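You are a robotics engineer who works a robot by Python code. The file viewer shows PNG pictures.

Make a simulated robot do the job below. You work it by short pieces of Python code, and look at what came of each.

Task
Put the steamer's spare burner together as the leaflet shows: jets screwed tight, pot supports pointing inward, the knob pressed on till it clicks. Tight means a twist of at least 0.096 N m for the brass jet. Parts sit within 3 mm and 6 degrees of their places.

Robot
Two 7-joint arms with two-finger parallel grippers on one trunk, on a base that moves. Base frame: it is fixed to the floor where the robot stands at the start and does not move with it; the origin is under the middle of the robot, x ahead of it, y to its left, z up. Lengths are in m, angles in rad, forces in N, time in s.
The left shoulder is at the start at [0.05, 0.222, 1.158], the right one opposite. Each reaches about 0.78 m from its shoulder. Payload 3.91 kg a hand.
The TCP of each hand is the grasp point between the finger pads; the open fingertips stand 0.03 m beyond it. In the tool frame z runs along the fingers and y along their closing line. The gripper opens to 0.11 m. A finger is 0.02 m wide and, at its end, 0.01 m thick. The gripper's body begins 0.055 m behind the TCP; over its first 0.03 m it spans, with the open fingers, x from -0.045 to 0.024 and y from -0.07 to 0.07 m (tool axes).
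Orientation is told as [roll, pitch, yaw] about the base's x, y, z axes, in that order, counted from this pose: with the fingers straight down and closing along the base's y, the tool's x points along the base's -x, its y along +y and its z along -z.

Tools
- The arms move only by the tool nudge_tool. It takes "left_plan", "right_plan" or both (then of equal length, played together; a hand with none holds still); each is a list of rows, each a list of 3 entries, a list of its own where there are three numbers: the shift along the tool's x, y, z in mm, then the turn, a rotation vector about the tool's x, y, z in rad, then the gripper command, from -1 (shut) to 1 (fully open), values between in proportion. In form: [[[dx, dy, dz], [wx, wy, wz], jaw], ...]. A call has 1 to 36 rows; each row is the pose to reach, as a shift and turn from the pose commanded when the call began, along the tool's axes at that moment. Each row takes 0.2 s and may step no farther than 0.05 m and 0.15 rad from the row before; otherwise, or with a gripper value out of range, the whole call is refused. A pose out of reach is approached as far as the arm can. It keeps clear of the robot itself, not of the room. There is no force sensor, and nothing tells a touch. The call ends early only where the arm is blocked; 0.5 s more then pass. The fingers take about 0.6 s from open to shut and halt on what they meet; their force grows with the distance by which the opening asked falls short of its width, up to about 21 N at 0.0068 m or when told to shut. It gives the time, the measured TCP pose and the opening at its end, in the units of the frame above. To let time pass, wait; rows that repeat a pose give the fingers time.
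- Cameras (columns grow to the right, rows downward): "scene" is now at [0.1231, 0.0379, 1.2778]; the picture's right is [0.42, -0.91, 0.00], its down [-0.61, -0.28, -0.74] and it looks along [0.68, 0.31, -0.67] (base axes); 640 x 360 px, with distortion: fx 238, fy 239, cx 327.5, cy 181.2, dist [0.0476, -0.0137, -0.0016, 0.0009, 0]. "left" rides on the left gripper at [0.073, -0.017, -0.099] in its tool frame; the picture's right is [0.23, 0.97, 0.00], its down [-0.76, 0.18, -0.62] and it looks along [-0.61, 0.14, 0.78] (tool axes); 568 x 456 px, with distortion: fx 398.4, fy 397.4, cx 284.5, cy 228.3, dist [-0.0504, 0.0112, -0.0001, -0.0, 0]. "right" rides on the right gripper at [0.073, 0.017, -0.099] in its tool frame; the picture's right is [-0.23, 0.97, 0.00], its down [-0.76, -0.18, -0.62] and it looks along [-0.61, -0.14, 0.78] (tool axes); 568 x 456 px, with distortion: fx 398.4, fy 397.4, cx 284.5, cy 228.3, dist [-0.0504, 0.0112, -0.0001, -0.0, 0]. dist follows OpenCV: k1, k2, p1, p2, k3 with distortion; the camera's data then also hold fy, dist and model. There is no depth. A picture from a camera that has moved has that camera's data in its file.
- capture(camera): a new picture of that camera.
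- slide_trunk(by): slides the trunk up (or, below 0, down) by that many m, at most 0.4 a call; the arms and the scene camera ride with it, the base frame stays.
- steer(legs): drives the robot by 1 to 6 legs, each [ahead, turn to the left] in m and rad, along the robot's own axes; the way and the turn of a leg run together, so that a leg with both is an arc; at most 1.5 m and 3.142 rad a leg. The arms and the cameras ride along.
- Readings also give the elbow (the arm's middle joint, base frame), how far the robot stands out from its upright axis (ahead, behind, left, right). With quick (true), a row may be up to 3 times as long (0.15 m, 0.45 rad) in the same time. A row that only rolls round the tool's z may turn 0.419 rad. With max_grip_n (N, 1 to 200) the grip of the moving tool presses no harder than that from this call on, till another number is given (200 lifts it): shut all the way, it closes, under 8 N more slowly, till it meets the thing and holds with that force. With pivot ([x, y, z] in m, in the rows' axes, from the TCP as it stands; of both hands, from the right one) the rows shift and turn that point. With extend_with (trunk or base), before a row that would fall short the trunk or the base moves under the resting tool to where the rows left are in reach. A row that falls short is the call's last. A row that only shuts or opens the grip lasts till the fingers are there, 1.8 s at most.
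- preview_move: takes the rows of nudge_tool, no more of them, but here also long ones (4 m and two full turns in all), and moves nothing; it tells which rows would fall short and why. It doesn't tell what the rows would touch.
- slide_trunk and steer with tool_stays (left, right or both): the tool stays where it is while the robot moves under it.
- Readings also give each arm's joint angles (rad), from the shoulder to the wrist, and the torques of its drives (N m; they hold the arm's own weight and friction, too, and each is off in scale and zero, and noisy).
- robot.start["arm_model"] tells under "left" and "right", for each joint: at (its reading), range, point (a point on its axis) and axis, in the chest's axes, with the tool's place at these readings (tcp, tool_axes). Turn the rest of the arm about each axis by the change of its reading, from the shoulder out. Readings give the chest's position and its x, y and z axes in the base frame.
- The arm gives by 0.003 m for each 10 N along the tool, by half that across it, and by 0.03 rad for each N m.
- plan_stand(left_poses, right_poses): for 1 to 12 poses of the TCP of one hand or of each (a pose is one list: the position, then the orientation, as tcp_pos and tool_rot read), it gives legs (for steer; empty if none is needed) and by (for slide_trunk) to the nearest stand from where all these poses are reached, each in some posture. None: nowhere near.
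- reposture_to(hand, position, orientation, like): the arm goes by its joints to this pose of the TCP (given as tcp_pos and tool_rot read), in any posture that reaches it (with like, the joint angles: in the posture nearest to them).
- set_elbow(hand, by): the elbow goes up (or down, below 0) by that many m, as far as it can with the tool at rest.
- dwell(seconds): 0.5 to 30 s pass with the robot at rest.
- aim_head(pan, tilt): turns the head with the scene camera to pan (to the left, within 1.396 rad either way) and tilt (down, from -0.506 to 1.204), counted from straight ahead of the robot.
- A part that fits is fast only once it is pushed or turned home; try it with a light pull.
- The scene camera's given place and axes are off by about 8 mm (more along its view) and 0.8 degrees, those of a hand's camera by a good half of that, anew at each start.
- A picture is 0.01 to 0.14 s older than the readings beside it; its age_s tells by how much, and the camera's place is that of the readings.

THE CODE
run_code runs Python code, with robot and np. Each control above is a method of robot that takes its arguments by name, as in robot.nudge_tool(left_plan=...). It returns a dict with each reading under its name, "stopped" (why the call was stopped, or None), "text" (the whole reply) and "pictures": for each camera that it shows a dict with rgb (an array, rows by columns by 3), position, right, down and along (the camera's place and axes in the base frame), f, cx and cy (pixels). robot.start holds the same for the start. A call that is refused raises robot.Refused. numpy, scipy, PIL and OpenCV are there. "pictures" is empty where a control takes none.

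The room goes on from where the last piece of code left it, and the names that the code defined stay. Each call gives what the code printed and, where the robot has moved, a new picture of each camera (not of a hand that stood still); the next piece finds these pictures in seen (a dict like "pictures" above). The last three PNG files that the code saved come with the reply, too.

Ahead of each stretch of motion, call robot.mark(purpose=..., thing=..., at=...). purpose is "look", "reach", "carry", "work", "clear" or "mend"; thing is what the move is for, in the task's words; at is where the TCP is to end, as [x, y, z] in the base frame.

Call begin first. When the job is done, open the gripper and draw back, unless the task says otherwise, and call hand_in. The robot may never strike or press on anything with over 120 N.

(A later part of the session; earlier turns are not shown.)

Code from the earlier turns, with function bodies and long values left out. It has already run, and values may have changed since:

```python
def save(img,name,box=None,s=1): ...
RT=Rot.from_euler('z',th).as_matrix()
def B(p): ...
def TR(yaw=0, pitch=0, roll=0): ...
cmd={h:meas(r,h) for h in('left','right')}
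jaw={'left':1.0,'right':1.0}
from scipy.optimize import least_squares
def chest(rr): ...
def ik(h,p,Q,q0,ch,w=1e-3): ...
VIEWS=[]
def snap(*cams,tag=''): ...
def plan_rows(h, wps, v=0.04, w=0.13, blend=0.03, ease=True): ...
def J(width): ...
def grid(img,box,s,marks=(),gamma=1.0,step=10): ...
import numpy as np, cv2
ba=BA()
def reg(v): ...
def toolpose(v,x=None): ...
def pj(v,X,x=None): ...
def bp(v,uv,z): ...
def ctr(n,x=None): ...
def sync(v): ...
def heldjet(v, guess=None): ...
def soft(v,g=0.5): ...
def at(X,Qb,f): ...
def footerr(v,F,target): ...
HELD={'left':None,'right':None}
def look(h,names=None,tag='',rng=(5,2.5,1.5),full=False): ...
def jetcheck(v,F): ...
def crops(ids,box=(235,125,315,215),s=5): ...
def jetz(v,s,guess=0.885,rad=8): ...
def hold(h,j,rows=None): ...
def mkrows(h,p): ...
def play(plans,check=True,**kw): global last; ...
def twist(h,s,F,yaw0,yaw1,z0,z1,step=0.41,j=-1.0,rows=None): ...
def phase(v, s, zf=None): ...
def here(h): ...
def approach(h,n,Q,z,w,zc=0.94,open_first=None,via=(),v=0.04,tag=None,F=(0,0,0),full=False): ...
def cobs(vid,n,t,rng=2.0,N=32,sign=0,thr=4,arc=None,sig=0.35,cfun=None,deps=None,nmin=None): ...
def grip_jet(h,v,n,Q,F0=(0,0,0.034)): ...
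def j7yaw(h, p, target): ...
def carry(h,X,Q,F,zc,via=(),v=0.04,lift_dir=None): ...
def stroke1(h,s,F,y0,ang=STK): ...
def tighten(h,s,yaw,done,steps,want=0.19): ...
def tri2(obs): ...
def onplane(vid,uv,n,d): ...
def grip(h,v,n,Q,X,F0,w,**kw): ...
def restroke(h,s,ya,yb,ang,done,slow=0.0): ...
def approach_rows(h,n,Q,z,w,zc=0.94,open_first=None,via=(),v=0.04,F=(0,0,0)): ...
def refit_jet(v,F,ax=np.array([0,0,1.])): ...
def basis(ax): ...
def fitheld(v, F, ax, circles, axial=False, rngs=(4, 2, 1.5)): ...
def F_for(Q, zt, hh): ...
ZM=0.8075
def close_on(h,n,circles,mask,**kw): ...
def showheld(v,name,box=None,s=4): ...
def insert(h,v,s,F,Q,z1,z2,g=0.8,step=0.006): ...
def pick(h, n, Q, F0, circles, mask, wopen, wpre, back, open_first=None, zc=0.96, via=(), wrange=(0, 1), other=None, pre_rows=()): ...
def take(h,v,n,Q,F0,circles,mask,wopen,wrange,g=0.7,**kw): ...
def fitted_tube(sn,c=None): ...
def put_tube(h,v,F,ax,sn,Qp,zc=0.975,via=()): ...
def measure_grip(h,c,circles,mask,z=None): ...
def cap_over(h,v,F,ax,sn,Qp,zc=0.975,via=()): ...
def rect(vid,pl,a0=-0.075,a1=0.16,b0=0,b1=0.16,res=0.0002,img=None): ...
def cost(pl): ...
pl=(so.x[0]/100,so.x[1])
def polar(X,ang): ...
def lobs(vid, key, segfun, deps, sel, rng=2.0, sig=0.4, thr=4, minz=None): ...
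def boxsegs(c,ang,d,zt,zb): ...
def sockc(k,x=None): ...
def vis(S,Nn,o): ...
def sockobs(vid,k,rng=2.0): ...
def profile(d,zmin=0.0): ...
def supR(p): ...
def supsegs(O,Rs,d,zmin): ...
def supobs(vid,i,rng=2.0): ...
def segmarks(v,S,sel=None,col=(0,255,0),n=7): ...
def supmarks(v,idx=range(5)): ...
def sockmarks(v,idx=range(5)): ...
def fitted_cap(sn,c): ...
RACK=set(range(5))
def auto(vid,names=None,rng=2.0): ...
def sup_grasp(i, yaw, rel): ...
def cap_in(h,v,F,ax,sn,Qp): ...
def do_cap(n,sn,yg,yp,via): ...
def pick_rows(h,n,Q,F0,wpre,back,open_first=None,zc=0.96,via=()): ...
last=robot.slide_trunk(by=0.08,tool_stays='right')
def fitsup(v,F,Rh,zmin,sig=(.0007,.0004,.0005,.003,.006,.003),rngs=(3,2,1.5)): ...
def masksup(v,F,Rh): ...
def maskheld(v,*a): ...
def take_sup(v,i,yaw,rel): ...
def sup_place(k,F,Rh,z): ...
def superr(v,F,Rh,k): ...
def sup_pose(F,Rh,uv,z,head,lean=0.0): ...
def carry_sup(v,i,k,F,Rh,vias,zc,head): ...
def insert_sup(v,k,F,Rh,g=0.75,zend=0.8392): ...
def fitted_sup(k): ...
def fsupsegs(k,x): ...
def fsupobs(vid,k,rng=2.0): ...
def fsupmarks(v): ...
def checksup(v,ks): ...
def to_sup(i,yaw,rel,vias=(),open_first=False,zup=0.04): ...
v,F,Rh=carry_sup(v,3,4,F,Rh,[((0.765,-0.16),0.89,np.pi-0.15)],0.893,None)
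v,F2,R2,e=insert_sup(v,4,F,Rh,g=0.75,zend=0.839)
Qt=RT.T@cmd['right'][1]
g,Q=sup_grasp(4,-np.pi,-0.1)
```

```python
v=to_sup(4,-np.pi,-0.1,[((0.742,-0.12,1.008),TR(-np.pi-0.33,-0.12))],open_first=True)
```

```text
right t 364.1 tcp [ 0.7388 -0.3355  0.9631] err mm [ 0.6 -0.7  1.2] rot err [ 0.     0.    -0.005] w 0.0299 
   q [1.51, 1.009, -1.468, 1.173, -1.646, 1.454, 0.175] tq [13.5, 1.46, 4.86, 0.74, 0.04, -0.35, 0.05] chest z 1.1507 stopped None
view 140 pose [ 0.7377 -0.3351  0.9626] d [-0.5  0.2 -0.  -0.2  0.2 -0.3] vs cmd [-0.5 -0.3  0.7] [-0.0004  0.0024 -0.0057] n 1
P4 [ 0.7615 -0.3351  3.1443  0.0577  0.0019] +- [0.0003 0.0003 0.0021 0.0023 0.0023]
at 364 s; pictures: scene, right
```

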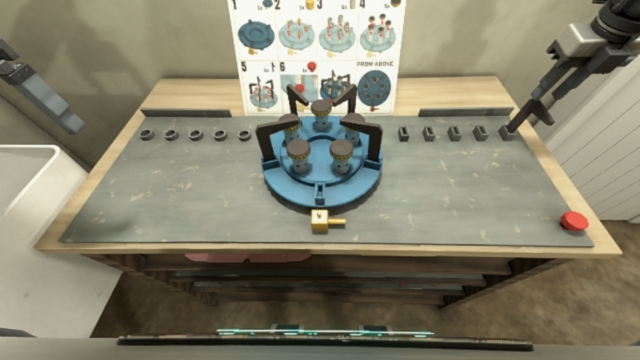

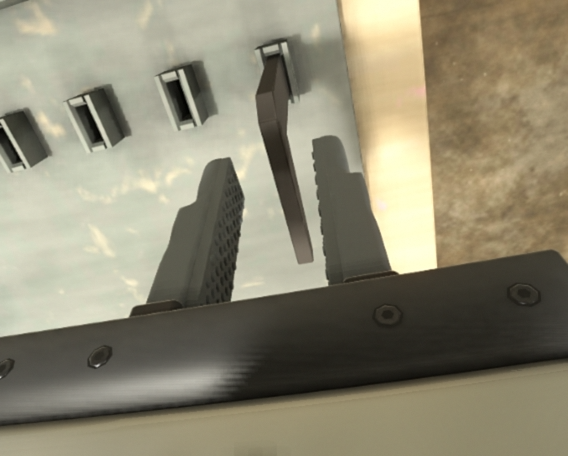

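```python
v,F,Rh=take_sup(v,4,-np.pi,-0.1); showheld(v,'a.png',(200,20,380,300),3)
c,a=sockc(2); print(a+np.pi)
vias=[((0.68,-0.23),0.892,np.pi+1.0),((0.585,-0.10),0.897,np.pi+2.1),((0.55,0.01),0.897,np.pi+2.9)]
p=ba.x['P4']; up=supR(p)[:,2]
wps=[sup_pose(F,Rh,p[:2]+up[:2]*0.05,ZM+0.05,p[2],p[3])]+[sup_pose(F,Rh,uv,z,hd) for uv,z,hd in vias]+[sup_pose(F,Rh,c,0.893,a+np.pi),sup_pose(F,Rh,c,0.872,a+np.pi)]
rows=plan_rows('right',wps,v=[0.018]+[0.04]*(len(wps)-2)+[0.015],blend=0.02)
print(len(rows)); print(ba.x['prof'])
for P,Q,j in rows:
    Qt=RT.T@Q; O=RT.T@P+Qt@F; Rs=Qt@Rh
    print(np.round(RT.T@P,3),'foot',np.round(O,3),'tip',np.round(O+Rs@np.array([0.075,0,0.105]),3))
print(robot.preview_move(right_plan=mkrows('right',rows[:36]))['text'][:600])
```

```text
right t 366.0 tcp [ 0.7426 -0.3345  0.9272] err mm [-1.3  0.5  0.9] rot err [-0.004 -0.004 -0.005] w 0.0076 
   q [1.44, 0.993, -1.478, 1.154, -1.66, 1.368, 0.169] tq [15.04, 0.95, 5.05, 0.93, 0.34, -0.32, 0.06] chest z 1.1507 stopped None
view 141 pose [ 0.7423 -0.3343  0.9271] d [0. 0. 0. 0. 0. 0.] vs cmd [-1.5  0.6  0.8] [-0.0039 -0.0032 -0.0036] n 0
support in hand: change [ 0.4  0.1  0.3 -1.2 -3.6 -0.1] n 45 foot [-0.0001  0.0002  0.1209] foot moved [0.  0.2 0.3]
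6.285001185067618
31
[0.0117 0.1132 0.0688 0.0093 0.024  0.0082 0.0119 0.0038]
[ 0.743 -0.335  0.935] foot [ 0.762 -0.335  0.816] tip [ 0.682 -0.335  0.917]
[ 0.741 -0.335  0.952] foot [ 0.761 -0.335  0.833] tip [ 0.68  -0.335  0.934]
[ 0.738 -0.333  0.969] foot [ 0.758 -0.333  0.85 ] tip [ 0.677 -0.333  0.951]
[ 0.732 -0.326  0.979] foot [ 0.751 -0.324  0.86 ] tip [ 0.671 -0.331  0.961]
[ 0.725 -0.314  0.985] foot [ 0.743 -0.311  0.865] tip [ 0.665 -0.328  0.966]
[ 0.716 -0.303  0.989] foot [ 0.733 -0.297  0.869] tip [ 0.658 -0.324  0.971]
[ 0.708 -0.291  0.993] foot [ 0.723 -0.284  0.874] tip [ 0.653 -0.319  0.976]
[ 0.7   -0.279  0.998] foot [ 0.713 -0.271  0.878] tip [ 0.649 -0.314  0.981]
[ 0.691 -0.267  1.002] foot [ 0.703 -0.258  0.882] tip [ 0.645 -0.308  0.986]
[ 0.683 -0.255  1.007] foot [ 0.692 -0.245  0.887] tip [ 0.642 -0.302  0.991]
[ 0.675 -0.243  1.01 ] foot [ 0.682 -0.232  0.89 ] tip [ 0.64  -0.294  0.995]
[ 0.666 -0.229  1.013] foot [ 0.671 -0.217  0.892] tip [ 0.637 -0.284  0.997]
[ 0.656 -0.214  1.013] foot [ 0.661 -0.202  0.893] tip [ 0.635 -0.273  0.998]
[ 0.647 -0.199  1.014] foot [ 0.65  -0.187  0.894] tip [ 0.633 -0.26   0.999]
[ 0.638 -0.184  1.014] foot [ 0.639 -0.172  0.894] tip [ 0.632 -0.246  0.999]
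[ 0.628 -0.169  1.015] foot [ 0.628 -0.157  0.895] tip [ 0.63  -0.232  1.   ]
[ 0.619 -0.155  1.016] foot [ 0.617 -0.142  0.895] tip [ 0.629 -0.216  1.   ]
[ 0.609 -0.14   1.016] foot [ 0.606 -0.127  0.896] tip [ 0.627 -0.199  1.001]
[ 0.6   -0.125  1.017] foot [ 0.595 -0.113  0.896] tip [ 0.625 -0.182  1.001]
[ 0.592 -0.109  1.017] foot [ 0.586 -0.098  0.897] tip [ 0.624 -0.163  1.002]
[ 0.587 -0.091  1.017] foot [ 0.579 -0.081  0.897] tip [ 0.625 -0.14   1.002]
[ 0.582 -0.073  1.017] foot [ 0.573 -0.064  0.897] tip [ 0.626 -0.116  1.002]
[ 0.577 -0.054  1.017] foot [ 0.567 -0.046  0.897] tip [ 0.627 -0.092  1.002]
[ 0.573 -0.035  1.017] foot [ 0.562 -0.029  0.897] tip [ 0.627 -0.067  1.002]
[ 0.568 -0.017  1.017] foot [ 0.556 -0.012  0.897] tip [ 0.625 -0.041  1.002]
[0.564 0.002 1.017] foot [0.552 0.005 0.897] tip [ 0.624 -0.015  1.002]
[0.564 0.035 1.016] foot [0.551 0.037 0.896] tip [0.625 0.024 1.001]
[0.566 0.074 1.015] foot [0.553 0.075 0.895] tip [0.628 0.068 1.   ]
[0.568 0.112 1.013] foot [0.555 0.113 0.893] tip [0.63  0.111 0.998]
[0.568 0.122 0.999] foot [0.555 0.122 0.879] tip [0.63  0.122 0.984]
[0.568 0.122 0.992] foot [0.555 0.122 0.872] tip [0.63  0.122 0.977]
every row is in reach
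at 366 s; pictures: scene, right, a.png
```

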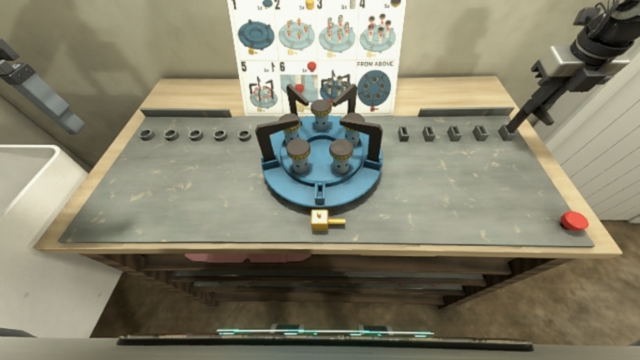

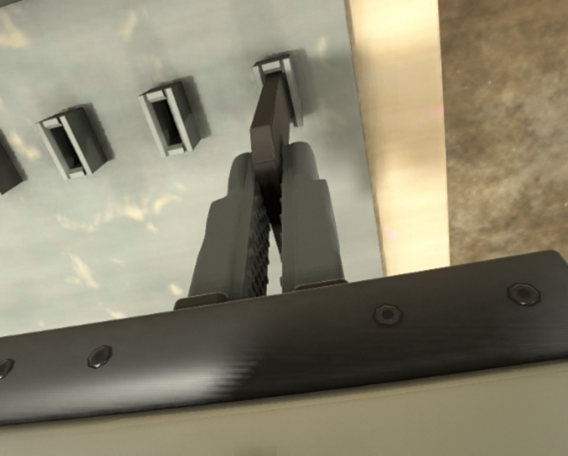

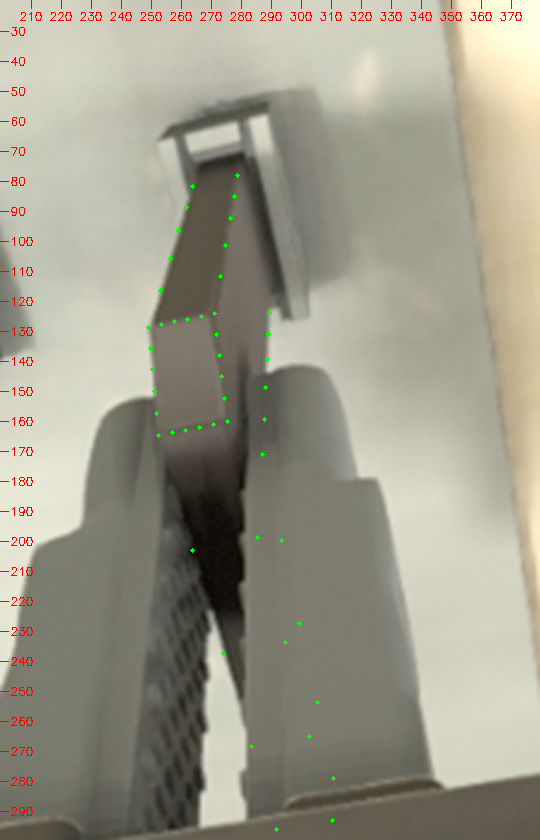

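```python
v,F,Rh=carry_sup(v,4,2,F,Rh,vias,0.893,None)
```

```text
right t 372.4 tcp [0.5691 0.1211 0.9952] err mm [ 0.9 -0.4  3. ] rot err [-0.002  0.005  0.005] w 0.0076 
   q [1.552, 0.199, -1.457, 1.665, -1.468, 1.693, -1.665] tq [15.2, 0.96, 5.92, 0.43, 0.23, -0.22, 0.03] chest z 1.1552 stopped None
view 142 pose [0.5685 0.1212 0.9938] d [-0.4  0.1 -0.   0.4  0.2 -0.1] vs cmd [ 0.3 -0.3  1.6] [-0.0001  0.0039  0.0043] n 7
support in hand: change [0.2 0.1 0.1 1.4 1.8 1.2] n 51 foot [0.0003 0.0001 0.121 ] foot moved [ 0.4 -0.   0.1]
>>> foot: inward, sideways mm [-0.64 -0.39] z 0.8735 turn (side, lean in, heading) [-0.0017  0.0057  0.0033]
at 372 s; pictures: scene, right, a.png
```

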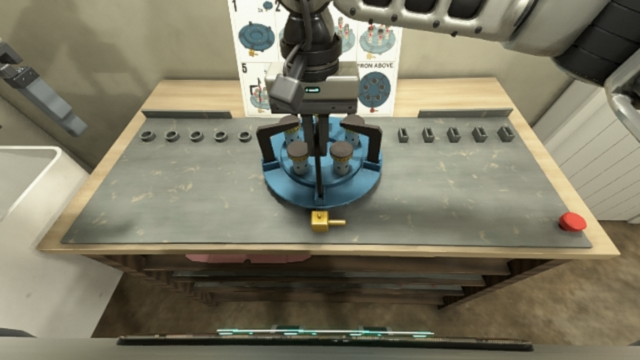

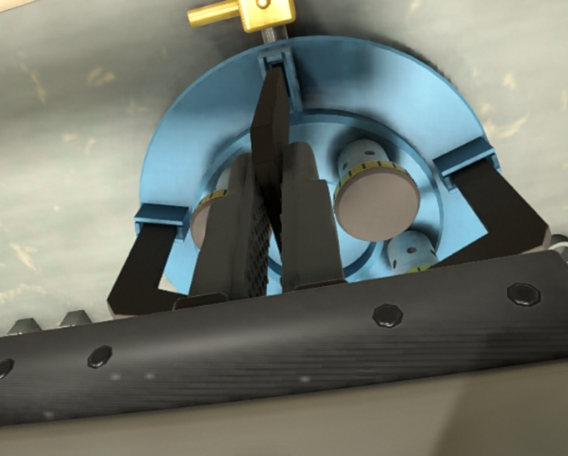

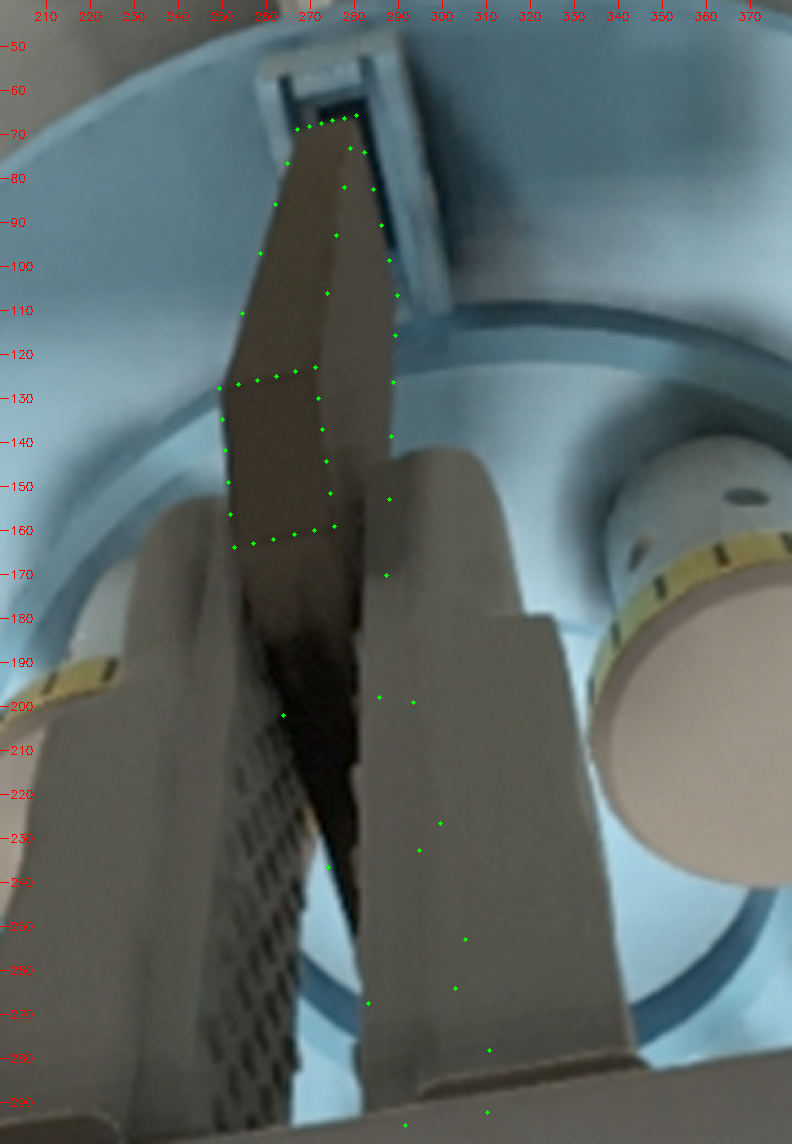

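```python
v,F2,R2,e=insert_sup(v,2,F,Rh,g=0.75,zend=0.839)
print(e)
```

```text
right t 374.1 tcp [0.5681 0.1202 0.9617] err mm [-0.3 -1.1  2.4] rot err [ 0.004 -0.004  0.002] w 0.0076 
   q [1.499, 0.211, -1.503, 1.686, -1.534, 1.637, -1.665] tq [13.03, 0.85, 4.33, 0.13, 0.22, 0.18, -0.03] chest z 1.1553 stopped None
view 143 pose [0.5674 0.1205 0.9616] d [-0.3  0.2  0.3  0.1  0.1  0.2] vs cmd [-1.1 -0.9  2.3] [ 0.0051 -0.0053  0.0014] n 6
support in hand: change [-0.3 -0.  -0.2  0.3  1.6  0.4] n 31 foot [0.0002 0.0001 0.1209] foot moved [-0.1 -0.1 -0.2]
>>> foot: inward, sideways mm [-0.33 -0.4 ] z 0.8414 turn (side, lean in, heading) [ 0.0047 -0.0037  0.0011]
[-0.0003 -0.0004  0.8414]
at 374 s; pictures: scene, right, a.png
```

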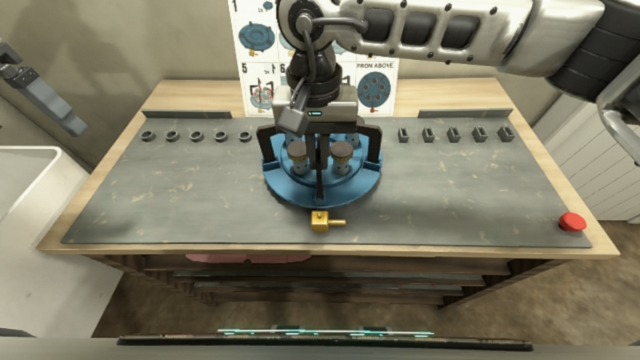

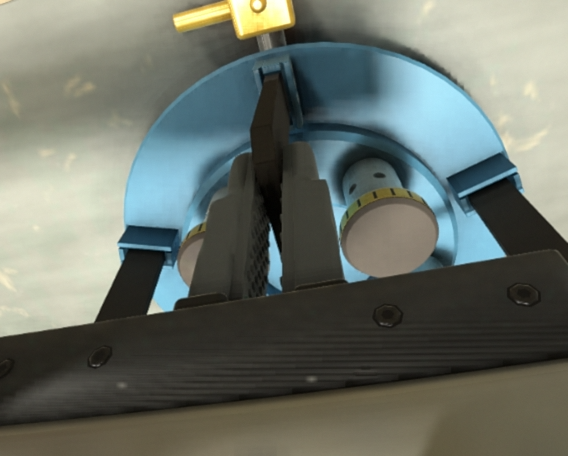

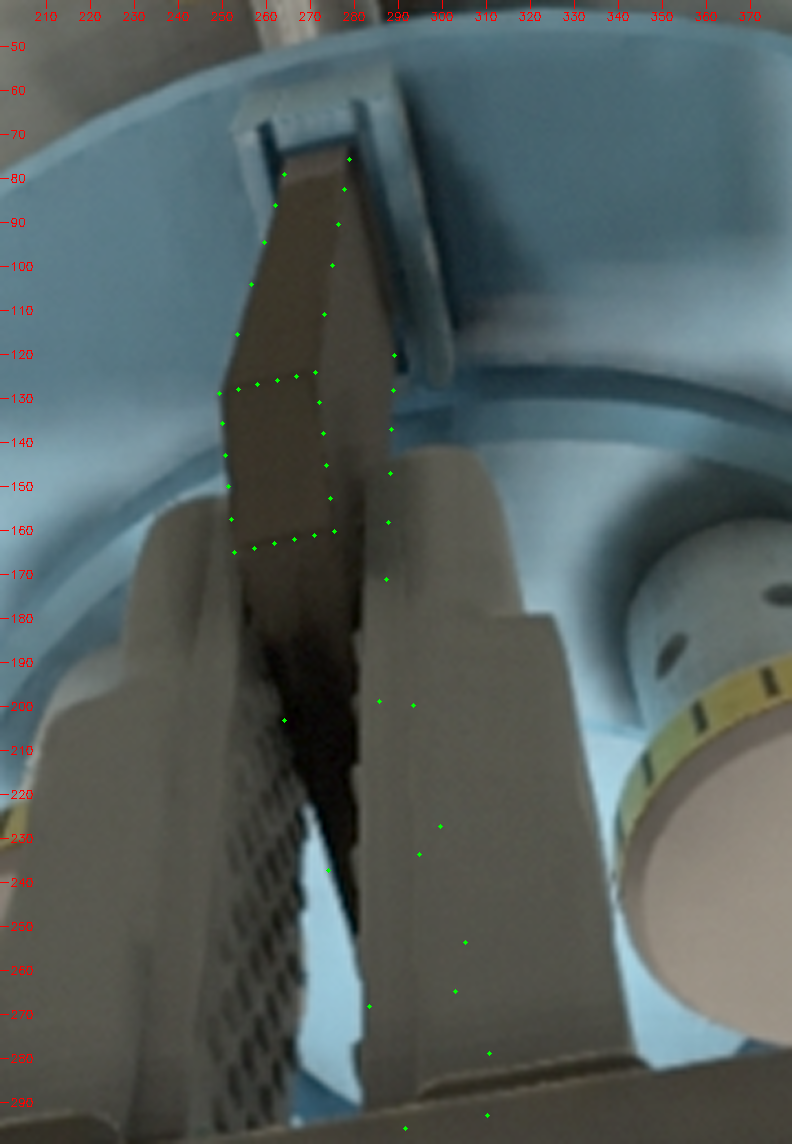

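```python
assert e[2]<0.8432
fitted_sup(2)
print(ctr('spin'),ctr('knob'))
X=np.array([0.51,0.122,0.852])
cand=[]
for i,vw in (VIEWS.items() if isinstance(VIEWS,dict) else enumerate(VIEWS)):
    if vw['cam']=='scene': continue
    uv=np.ravel(pj(vw,X))
    if 10<uv[0]<558 and 3<uv[1]<300:
        cand.append(i); print(i,vw['cam'],vw.get('tag'),np.round(uv),np.round(toolpose(vw)[0],3))
```

```text
[0.5107 0.1219] [ 0.5143 -0.346 ]
0 left stand [45. 42.] [0.462 0.309 1.088]
32 right stroke1 [548. 135.] [0.615 0.163 0.896]
33 right stroke [551. 131.] [0.614 0.164 0.896]
34 right stroke [552. 133.] [0.614 0.164 0.895]
35 right stroke [ 77. 246.] [0.615 0.162 0.894]
36 right tighten [128. 284.] [0.615 0.162 0.894]
45 right stroke1 [467. 255.] [0.616 0.079 0.898]
46 right stroke [468. 259.] [0.615 0.079 0.896]
47 right stroke [470. 258.] [0.615 0.08  0.895]
48 right stroke [ 72. 244.] [0.614 0.079 0.894]
49 right tighten [ 96. 264.] [0.614 0.079 0.894]
50 right tighten [114. 277.] [0.614 0.079 0.894]
129 right support over 1 [103. 227.] [0.639 0.219 0.99 ]
130 right support in 1 [ 83. 250.] [0.639 0.219 0.958]
131 right pull S1 [ 86. 246.] [0.64  0.22  0.962]
at 374 s; pictures: none, as the robot has not moved
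```

```python
def crop(i,X,r=45,s=5,marks=(),gamma=1.0):
    vw=VIEWS[i]; uv=np.ravel(pj(vw,X)); H_,W_=vw['rgb'].shape[:2]
    x0=int(np.clip(uv[0]-r,0,W_-2*r)); y0=int(np.clip(uv[1]-r,0,H_-2*r))
    im=grid(vw['rgb'],(x0,y0,x0+2*r,y0+2*r),s,marks,gamma); cv2.putText(im,str(i),(im.shape[1]-50,im.shape[0]-8),0,0.6,(0,255,0),2); return im
X=np.array([0.5107,0.122,0.848])
ids=[0,35,48,50,45,129,130,143,32]
ims=[crop(i,X) for i in ids]
save(np.vstack([np.hstack(ims[k*3:k*3+3]) for k in range(3)]),'a.png')
```

```text
at 374 s; pictures: a.png
```

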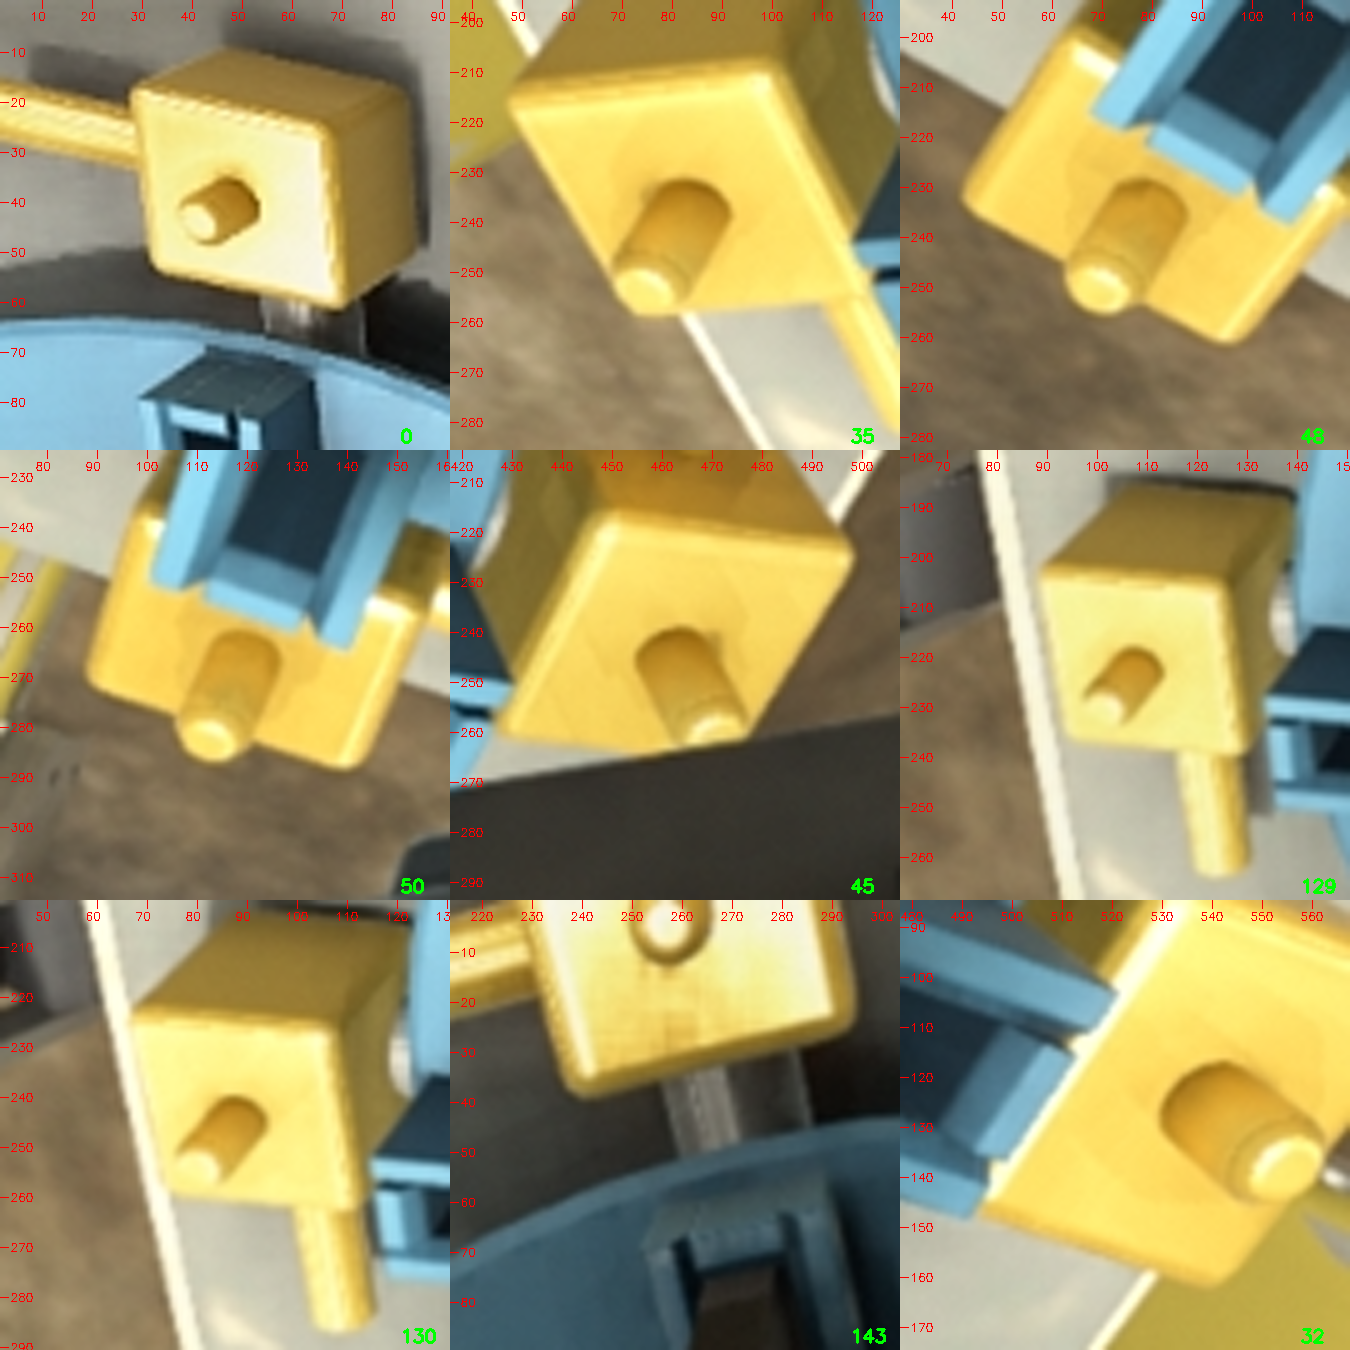

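```python
def uncrop(i,X,px,r=45,s=5):
    vw=VIEWS[i]; uv=np.ravel(pj(vw,X)); H_,W_=vw['rgb'].shape[:2]
    x0=int(np.clip(uv[0]-r,0,W_-2*r)); y0=int(np.clip(uv[1]-r,0,H_-2*r))
    return np.array([x0+(px[0]+0.5)/s-0.5,y0+(px[1]+0.5)/s-0.5])
top={0:(200,219),35:(195,288),48:(198,288),50:(209,288),45:(266,279),129:(208,257),130:(200,266),143:(215,28),32:(384,265)}
bas={0:(233,203),35:(242,214),48:(250,213),50:(245,215),45:(224,211),129:(239,221),130:(240,221),32:(313,210)}
ST,r_=tri2([(i,uncrop(i,X,p)) for i,p in top.items()]); print(ST,r_)
SB,r_=tri2([(i,uncrop(i,X,p)) for i,p in bas.items()]); print(SB,r_)
an=np.linspace(0,2*np.pi,16,endpoint=False); cir=lambda c,r:np.array([[c[0]+r*np.cos(t),c[1]+r*np.sin(t),c[2]] for t in an])
ims=[crop(i,X,marks=list(pj(VIEWS[i],np.vstack([cir(SB,0.004),cir(ST,0.0025)])))) for i in ids]
save(np.vstack([np.hstack(ims[k*3:k*3+3]) for k in range(3)]),'a.png')
# knob in scene pictures
sv=reg(snap('scene',tag='before knob')); print(sv['id'])
save(crop(sv['id'],np.r_[ctr('knob'),0.825],r=25,s=14),'b.png')
```

```text
[0.5104 0.1214 0.8562] [0.3, 0.1, 0.3, 0.2, 0.3, 0.3, 0.0, 0.6, 0.2]
[0.5106 0.1214 0.8451] [0.2, 0.1, 0.3, 0.3, 0.2, 0.2, 0.3, 0.3]
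144
at 374 s; pictures: a.png, b.png
```

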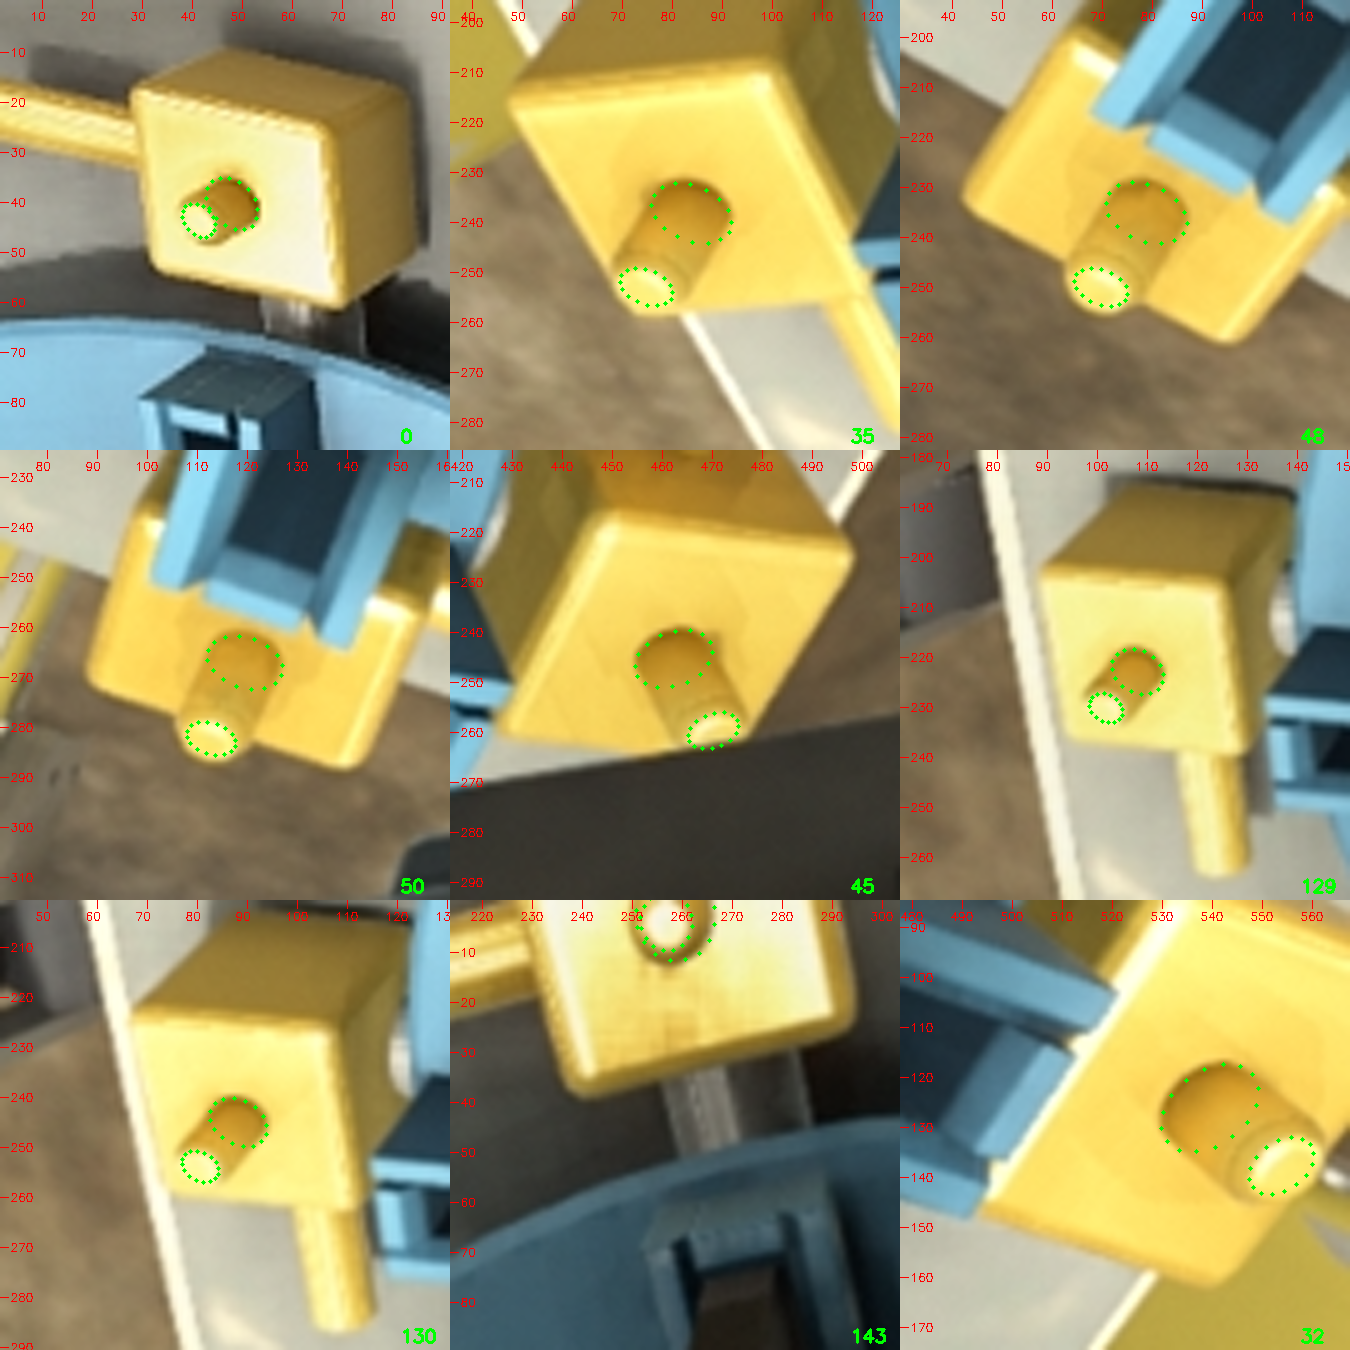

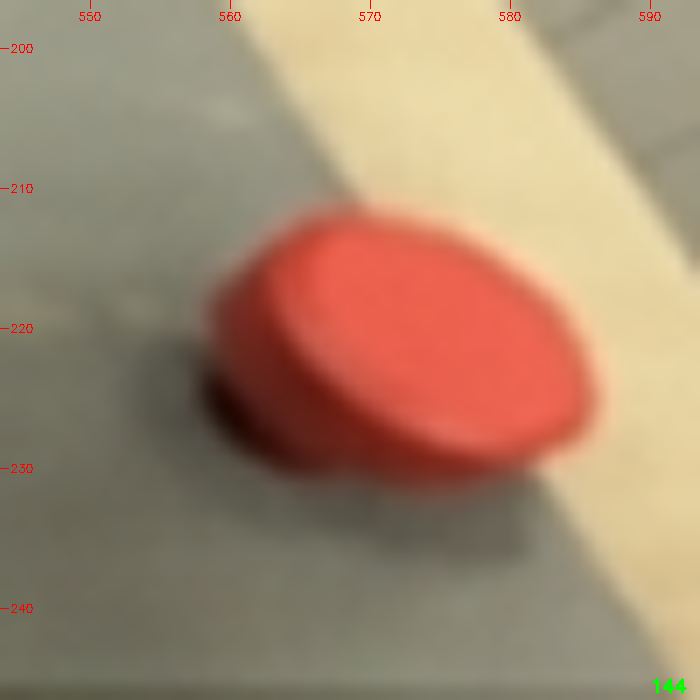

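```python
h='right'; q0=np.array(last['right_joint angles'])
print([ (np.round(j['range'],2).tolist()) for j in robot.start['arm_model']['right']['joints']] if 'joints' in robot.start['arm_model']['right'] else robot.start['arm_model']['right'].keys())
for yaw in (-0.2,-0.5,-0.9,-1.3):
    for pit in (0.3,):
        Q=TR(yaw,pit); g=at(np.r_[ctr('knob'),0.829],Q,(0,0,0.019))
        q,e_=ik(h,B(g),Q,q0,chest(last)); print('knob',yaw,pit,np.round(q,2),np.round(e_,4))
        wps=[((0.567,0.12,1.01),cmd[h][1],0.0),((0.54,-0.1,0.99),TR(yaw/2,0.2),0.0),(g-RT.T@Q[:,2]*0.08,Q,0.0),(g,Q,0.0)]
        rows=plan_rows(h,wps); print('   ',len(rows),robot.preview_move(right_plan=mkrows(h,rows))['text'][:300])
for yaw in (0.3,0,-0.3):
    Q=TR(yaw,0.3); g=at(np.r_[ST[:2],0.865],Q,(0,0,0.019)); q,e_=ik(h,B(g),Q,q0,chest(last)); print('valve',yaw,np.round(q,2),np.round(e_,4))
```

```text
dict_keys(['at', 'range', 'point', 'axis', 'slides', 'tcp', 'tool_axes'])
knob -0.2 0.3 [ 1.25  1.75 -1.77  2.11 -2.03  0.87 -2.4 ] 0.0
    16 every row is in reach
knob -0.5 0.3 [ 1.25  1.71 -1.77  2.14 -2.13  0.98 -2.  ] 0.0
    16 every row is in reach
knob -0.9 0.3 [ 1.26  1.63 -1.76  2.14 -2.17  1.14 -1.54] 0.0
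    16 every row is in reach
knob -1.3 0.3 [ 1.26  1.55 -1.73  2.09 -2.12  1.29 -1.14] 0.0
    16 every row is in reach
valve 0.3 [ 1.38  0.24 -1.75  2.12 -2.15  1.5  -1.49] 0.0
valve 0 [ 1.37  0.17 -1.74  2.08 -2.12  1.6  -1.2 ] 0.0
valve -0.3 [ 1.35  0.12 -1.72  2.01 -2.08  1.69 -0.92] 0.0
at 374 s; pictures: scene
```

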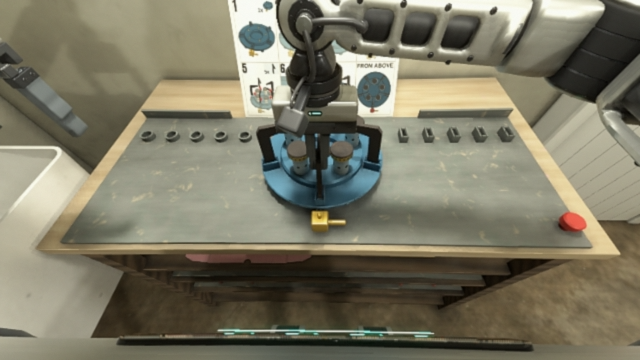

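```python
print(np.round(robot.start['arm_model']['right']['range'],2))
h='right'; KP=0.3; QK=TR(-0.3,KP); KG=np.array([0,0,0.019])
g=at(np.r_[ctr('knob'),0.829],QK,KG); zt_=RT.T@QK[:,2]
robot.mark(purpose="reach",thing="knob",at=list(B(g)))
HELD[h]=None; jaw[h]=J(0.026); rows=hold(h,jaw[h])
wps=[(here(h)-RT.T@cmd[h][1][:,2]*0.048,cmd[h][1],J(0.03)),((0.535,-0.06,0.995),TR(-0.12,0.18),J(0.05)),(g-zt_*0.09,QK,J(0.062)),(g-zt_*0.045,QK,J(0.062))]
rows+=plan_rows(h,wps,v=[0.028,0.04,0.04,0.022],blend=0.02)
for P,Q,j in rows: print(np.round(RT.T@P,3),round(j,2))
play({h:rows})
v=reg(snap(h,tag='pre knob')); print(v['id'],toolpose(v)[0])
save(crop(v['id'],np.r_[ctr('knob'),0.825],r=70,s=6,marks=list(pj(v,cir(np.r_[ctr('knob'),0.8357],0.0177)))),'a.png')
```

```text
[[-1.15  2.97]
 [-0.4   2.57]
 [-2.57  2.57]
 [ 0.03  2.51]
 [-2.86  2.86]
 [-2.01  2.01]
 [-3.    3.  ]]
[0.568 0.121 0.959] -0.53
[0.57  0.121 0.973] -0.51
[0.572 0.119 0.999] -0.46
[0.566 0.086 1.005] -0.38
[0.558 0.049 1.002] -0.31
[0.55  0.012 1.   ] -0.24
[ 0.542 -0.025  0.997] -0.16
[ 0.535 -0.062  0.994] -0.09
[ 0.528 -0.098  0.986] -0.06
[ 0.521 -0.135  0.978] -0.03
[ 0.514 -0.171  0.97 ] -0.0
[ 0.508 -0.207  0.962] 0.03
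[ 0.501 -0.244  0.954] 0.05
[ 0.494 -0.28   0.946] 0.08
[ 0.487 -0.317  0.938] 0.11
[ 0.488 -0.337  0.92 ] 0.13
[ 0.493 -0.339  0.9  ] 0.13
[ 0.496 -0.34   0.89 ] 0.13
right t 378.3 tcp [ 0.4949 -0.3404  0.8911] err mm [-1.3 -0.   1. ] rot err [ 0.003  0.    -0.   ] w 0.0622 
   q [1.351, 1.855, -1.71, 2.238, -1.965, 1.038, -2.339] tq [3.1, 2.67, 4.52, 1.06, -0.1, -0.28, 0.05] chest z 1.1528 stopped None
145 [ 0.4937 -0.3406  0.8905]
at 378 s; pictures: scene, right, a.png
```

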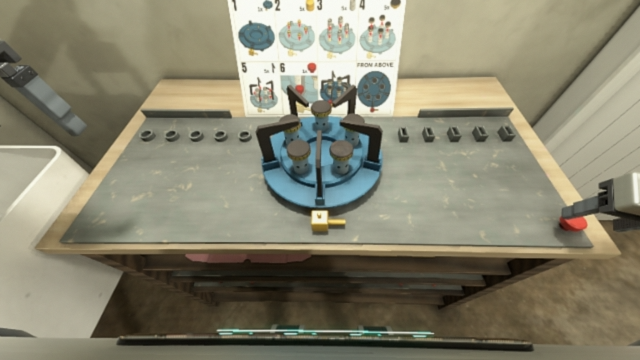

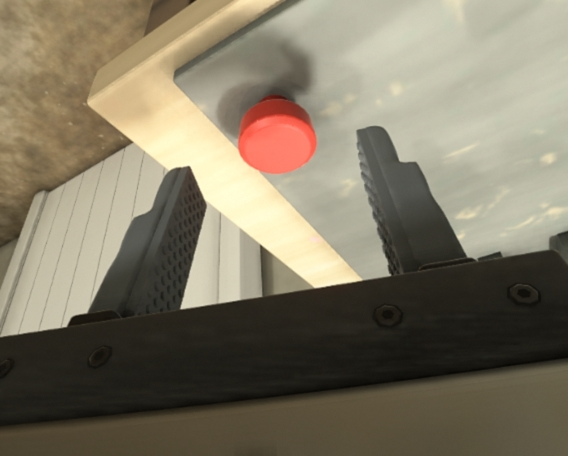

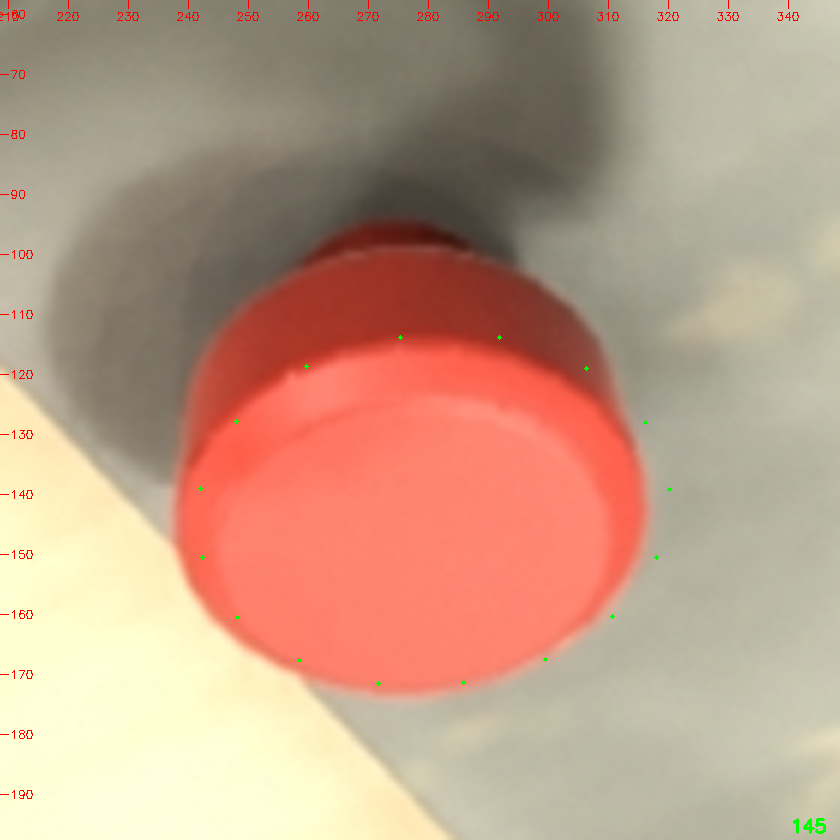

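```python
vk=v; Xk=np.r_[ctr('knob'),0.825]; U=lambda pts:np.array([uncrop(vk['id'],Xk,p,70,6) for p in pts])
P_top=U([(216,540),(240,478),(300,428),(420,395),(520,415),(585,468),(609,540),(585,610)])
P_ch=U([(175,520),(200,455),(260,385),(340,348),(420,338),(510,355),(590,405),(635,465),(646,520),(625,590),(560,655),(400,696),(270,668),(200,600)])
P_bot=U([(205,355),(250,302),(320,260),(400,245),(480,254),(550,290),(595,340)])
P_st=U([(305,260),(345,232),(392,220),(435,226),(468,243)])
def cres(v,P,c,z,r):
    X=bp(v,P,z); return (np.linalg.norm(X[:,:2]-c,axis=1)-r)*1000
for ztop in (0.830,0.833,0.836):
    def res(x):
        c=x[:2]
        return np.r_[cres(vk,P_top,c,ztop,x[2]),cres(vk,P_ch,c,x[3],x[4]),cres(vk,P_bot,c,x[5],x[4]),cres(vk,P_st,c,ZM,x[6])]
    so=least_squares(res,[0.514,-0.345,0.015,ztop-0.003,0.0177,0.82,0.011],x_scale=0.001); print(ztop,np.round(so.x,4),np.round(np.std(so.fun),2),np.round(so.fun[-5:],2))
    x=so.x; Pm=np.vstack([cir(np.r_[x[:2],ztop],x[2]),cir(np.r_[x[:2],x[3]],x[4]),cir(np.r_[x[:2],x[5]],x[4]),cir(np.r_[x[:2],ZM],x[6])])
    ims=ims[:0] if ztop==0.830 else ims
    ims.append(crop(sv['id'],Xk,r=22,s=10,marks=list(pj(sv,Pm))))
save(np.hstack(ims),'a.png')
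im,_=rect(66,pl,a0=.02,a1=.135,b0=.02,b1=.135,res=0.0001) if 'pl' in globals() else (None,None)
if im is not None: save(grid(im,(180,800,480,1100),3,step=20),'b.png')
```

```text
0.83 [ 0.5208 -0.3512  0.0156  0.828   0.0188  0.8169  0.0139] 0.37 [-0.68  0.25  0.65  0.28 -0.5 ]
0.833 [ 0.5182 -0.3499  0.0153  0.831   0.0184  0.8202  0.0113] 0.33 [-0.43  0.11  0.41  0.19 -0.27]
0.836 [ 0.5157 -0.3487  0.015   0.834   0.018   0.8234  0.0088] 0.3 [-0.04 -0.12  0.04  0.05  0.07]
at 378 s; pictures: a.png, b.png
```

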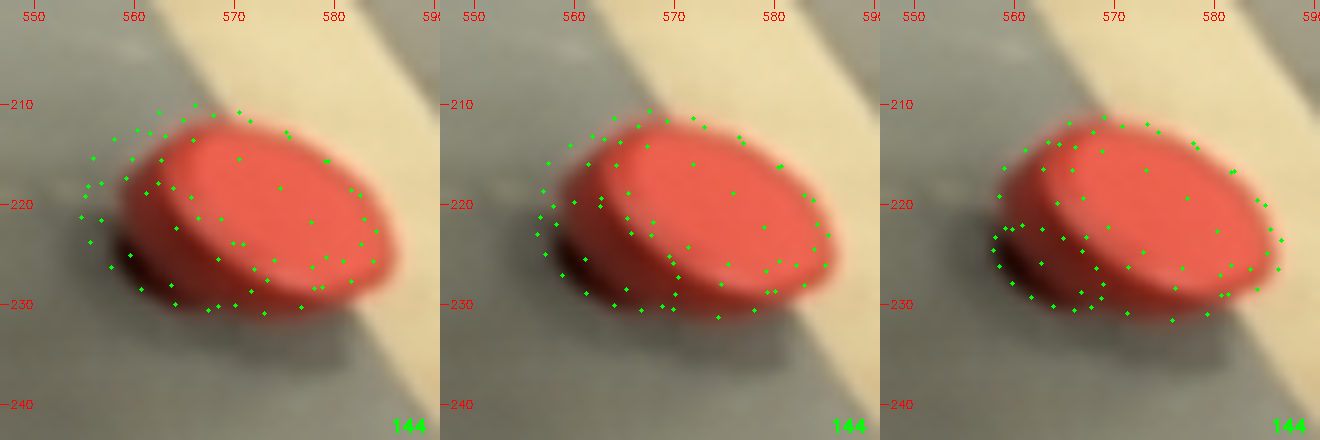

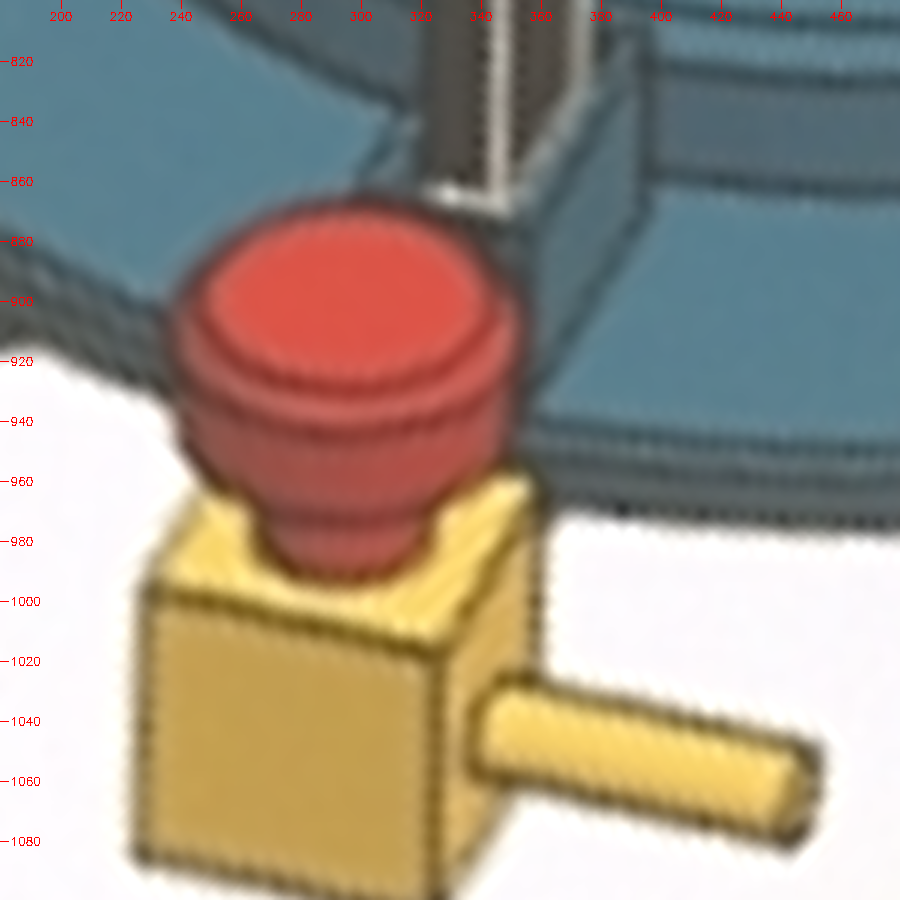

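```python
def res(x):
    c=x[:2]
    return np.r_[cres(vk,P_top,c,x[7],x[2]),cres(vk,P_ch,c,x[3],x[4]),cres(vk,P_bot,c,x[5],x[8]),cres(vk,P_st,c,ZM,x[6]),(x[7]-0.8362)*1000]
so=least_squares(res,[0.514,-0.345,0.015,0.834,0.0177,0.823,0.009,0.836,0.018],x_scale=0.001); print(np.round(so.x,4),np.round(so.fun,2))
KX=so.x.copy(); kc=KX[:2].copy(); ba.x['knob'][:]=kc
h='right'; soft(vk,0.7); g=at(np.r_[kc,ZM+0.0220],QK,KG)
rows=plan_rows(h,[(g,QK,J(0.050))],v=0.016)
play({h:rows})
v=reg(snap(h,tag='at knob')); print(v['id'],toolpose(v)[0])
Pm=np.vstack([cir(np.r_[kc,KX[7]],KX[2]),cir(np.r_[kc,KX[3]],KX[4]),cir(np.r_[kc,KX[5]],KX[8]),cir(np.r_[kc,ZM],KX[6])])
save(crop(v['id'],np.r_[kc,0.825],r=90,s=5,marks=list(pj(v,Pm))),'a.png')
```

```text
[ 0.5155 -0.3486  0.015   0.8342  0.0181  0.8212  0.0087  0.8362  0.0166] [-0.05  0.02 -0.04  0.17  0.07 -0.21 -0.13  0.17 -0.13 -0.38  0.28  0.49  0.43  0.02 -0.52 -0.4  -0.17  0.14  0.44  0.09  0.14 -0.43  0.08 -0.1   0.05  0.02
  0.04 -0.1   0.01  0.   -0.13  0.01  0.03  0.09 -0.01]
right t 379.9 tcp [ 0.5102 -0.3466  0.8466] err mm [ 0.   0.3 -1.1] rot err [ 0.005 -0.005  0.002] w 0.0503 
   q [1.283, 1.747, -1.791, 2.121, -2.058, 0.902, -2.279] tq [4.62, 3.7, 4.57, 1.33, 0.05, -0.24, -0.01] chest z 1.1528 stopped None
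146 [ 0.5101 -0.346   0.8461]
at 380 s; pictures: scene, right, a.png
```

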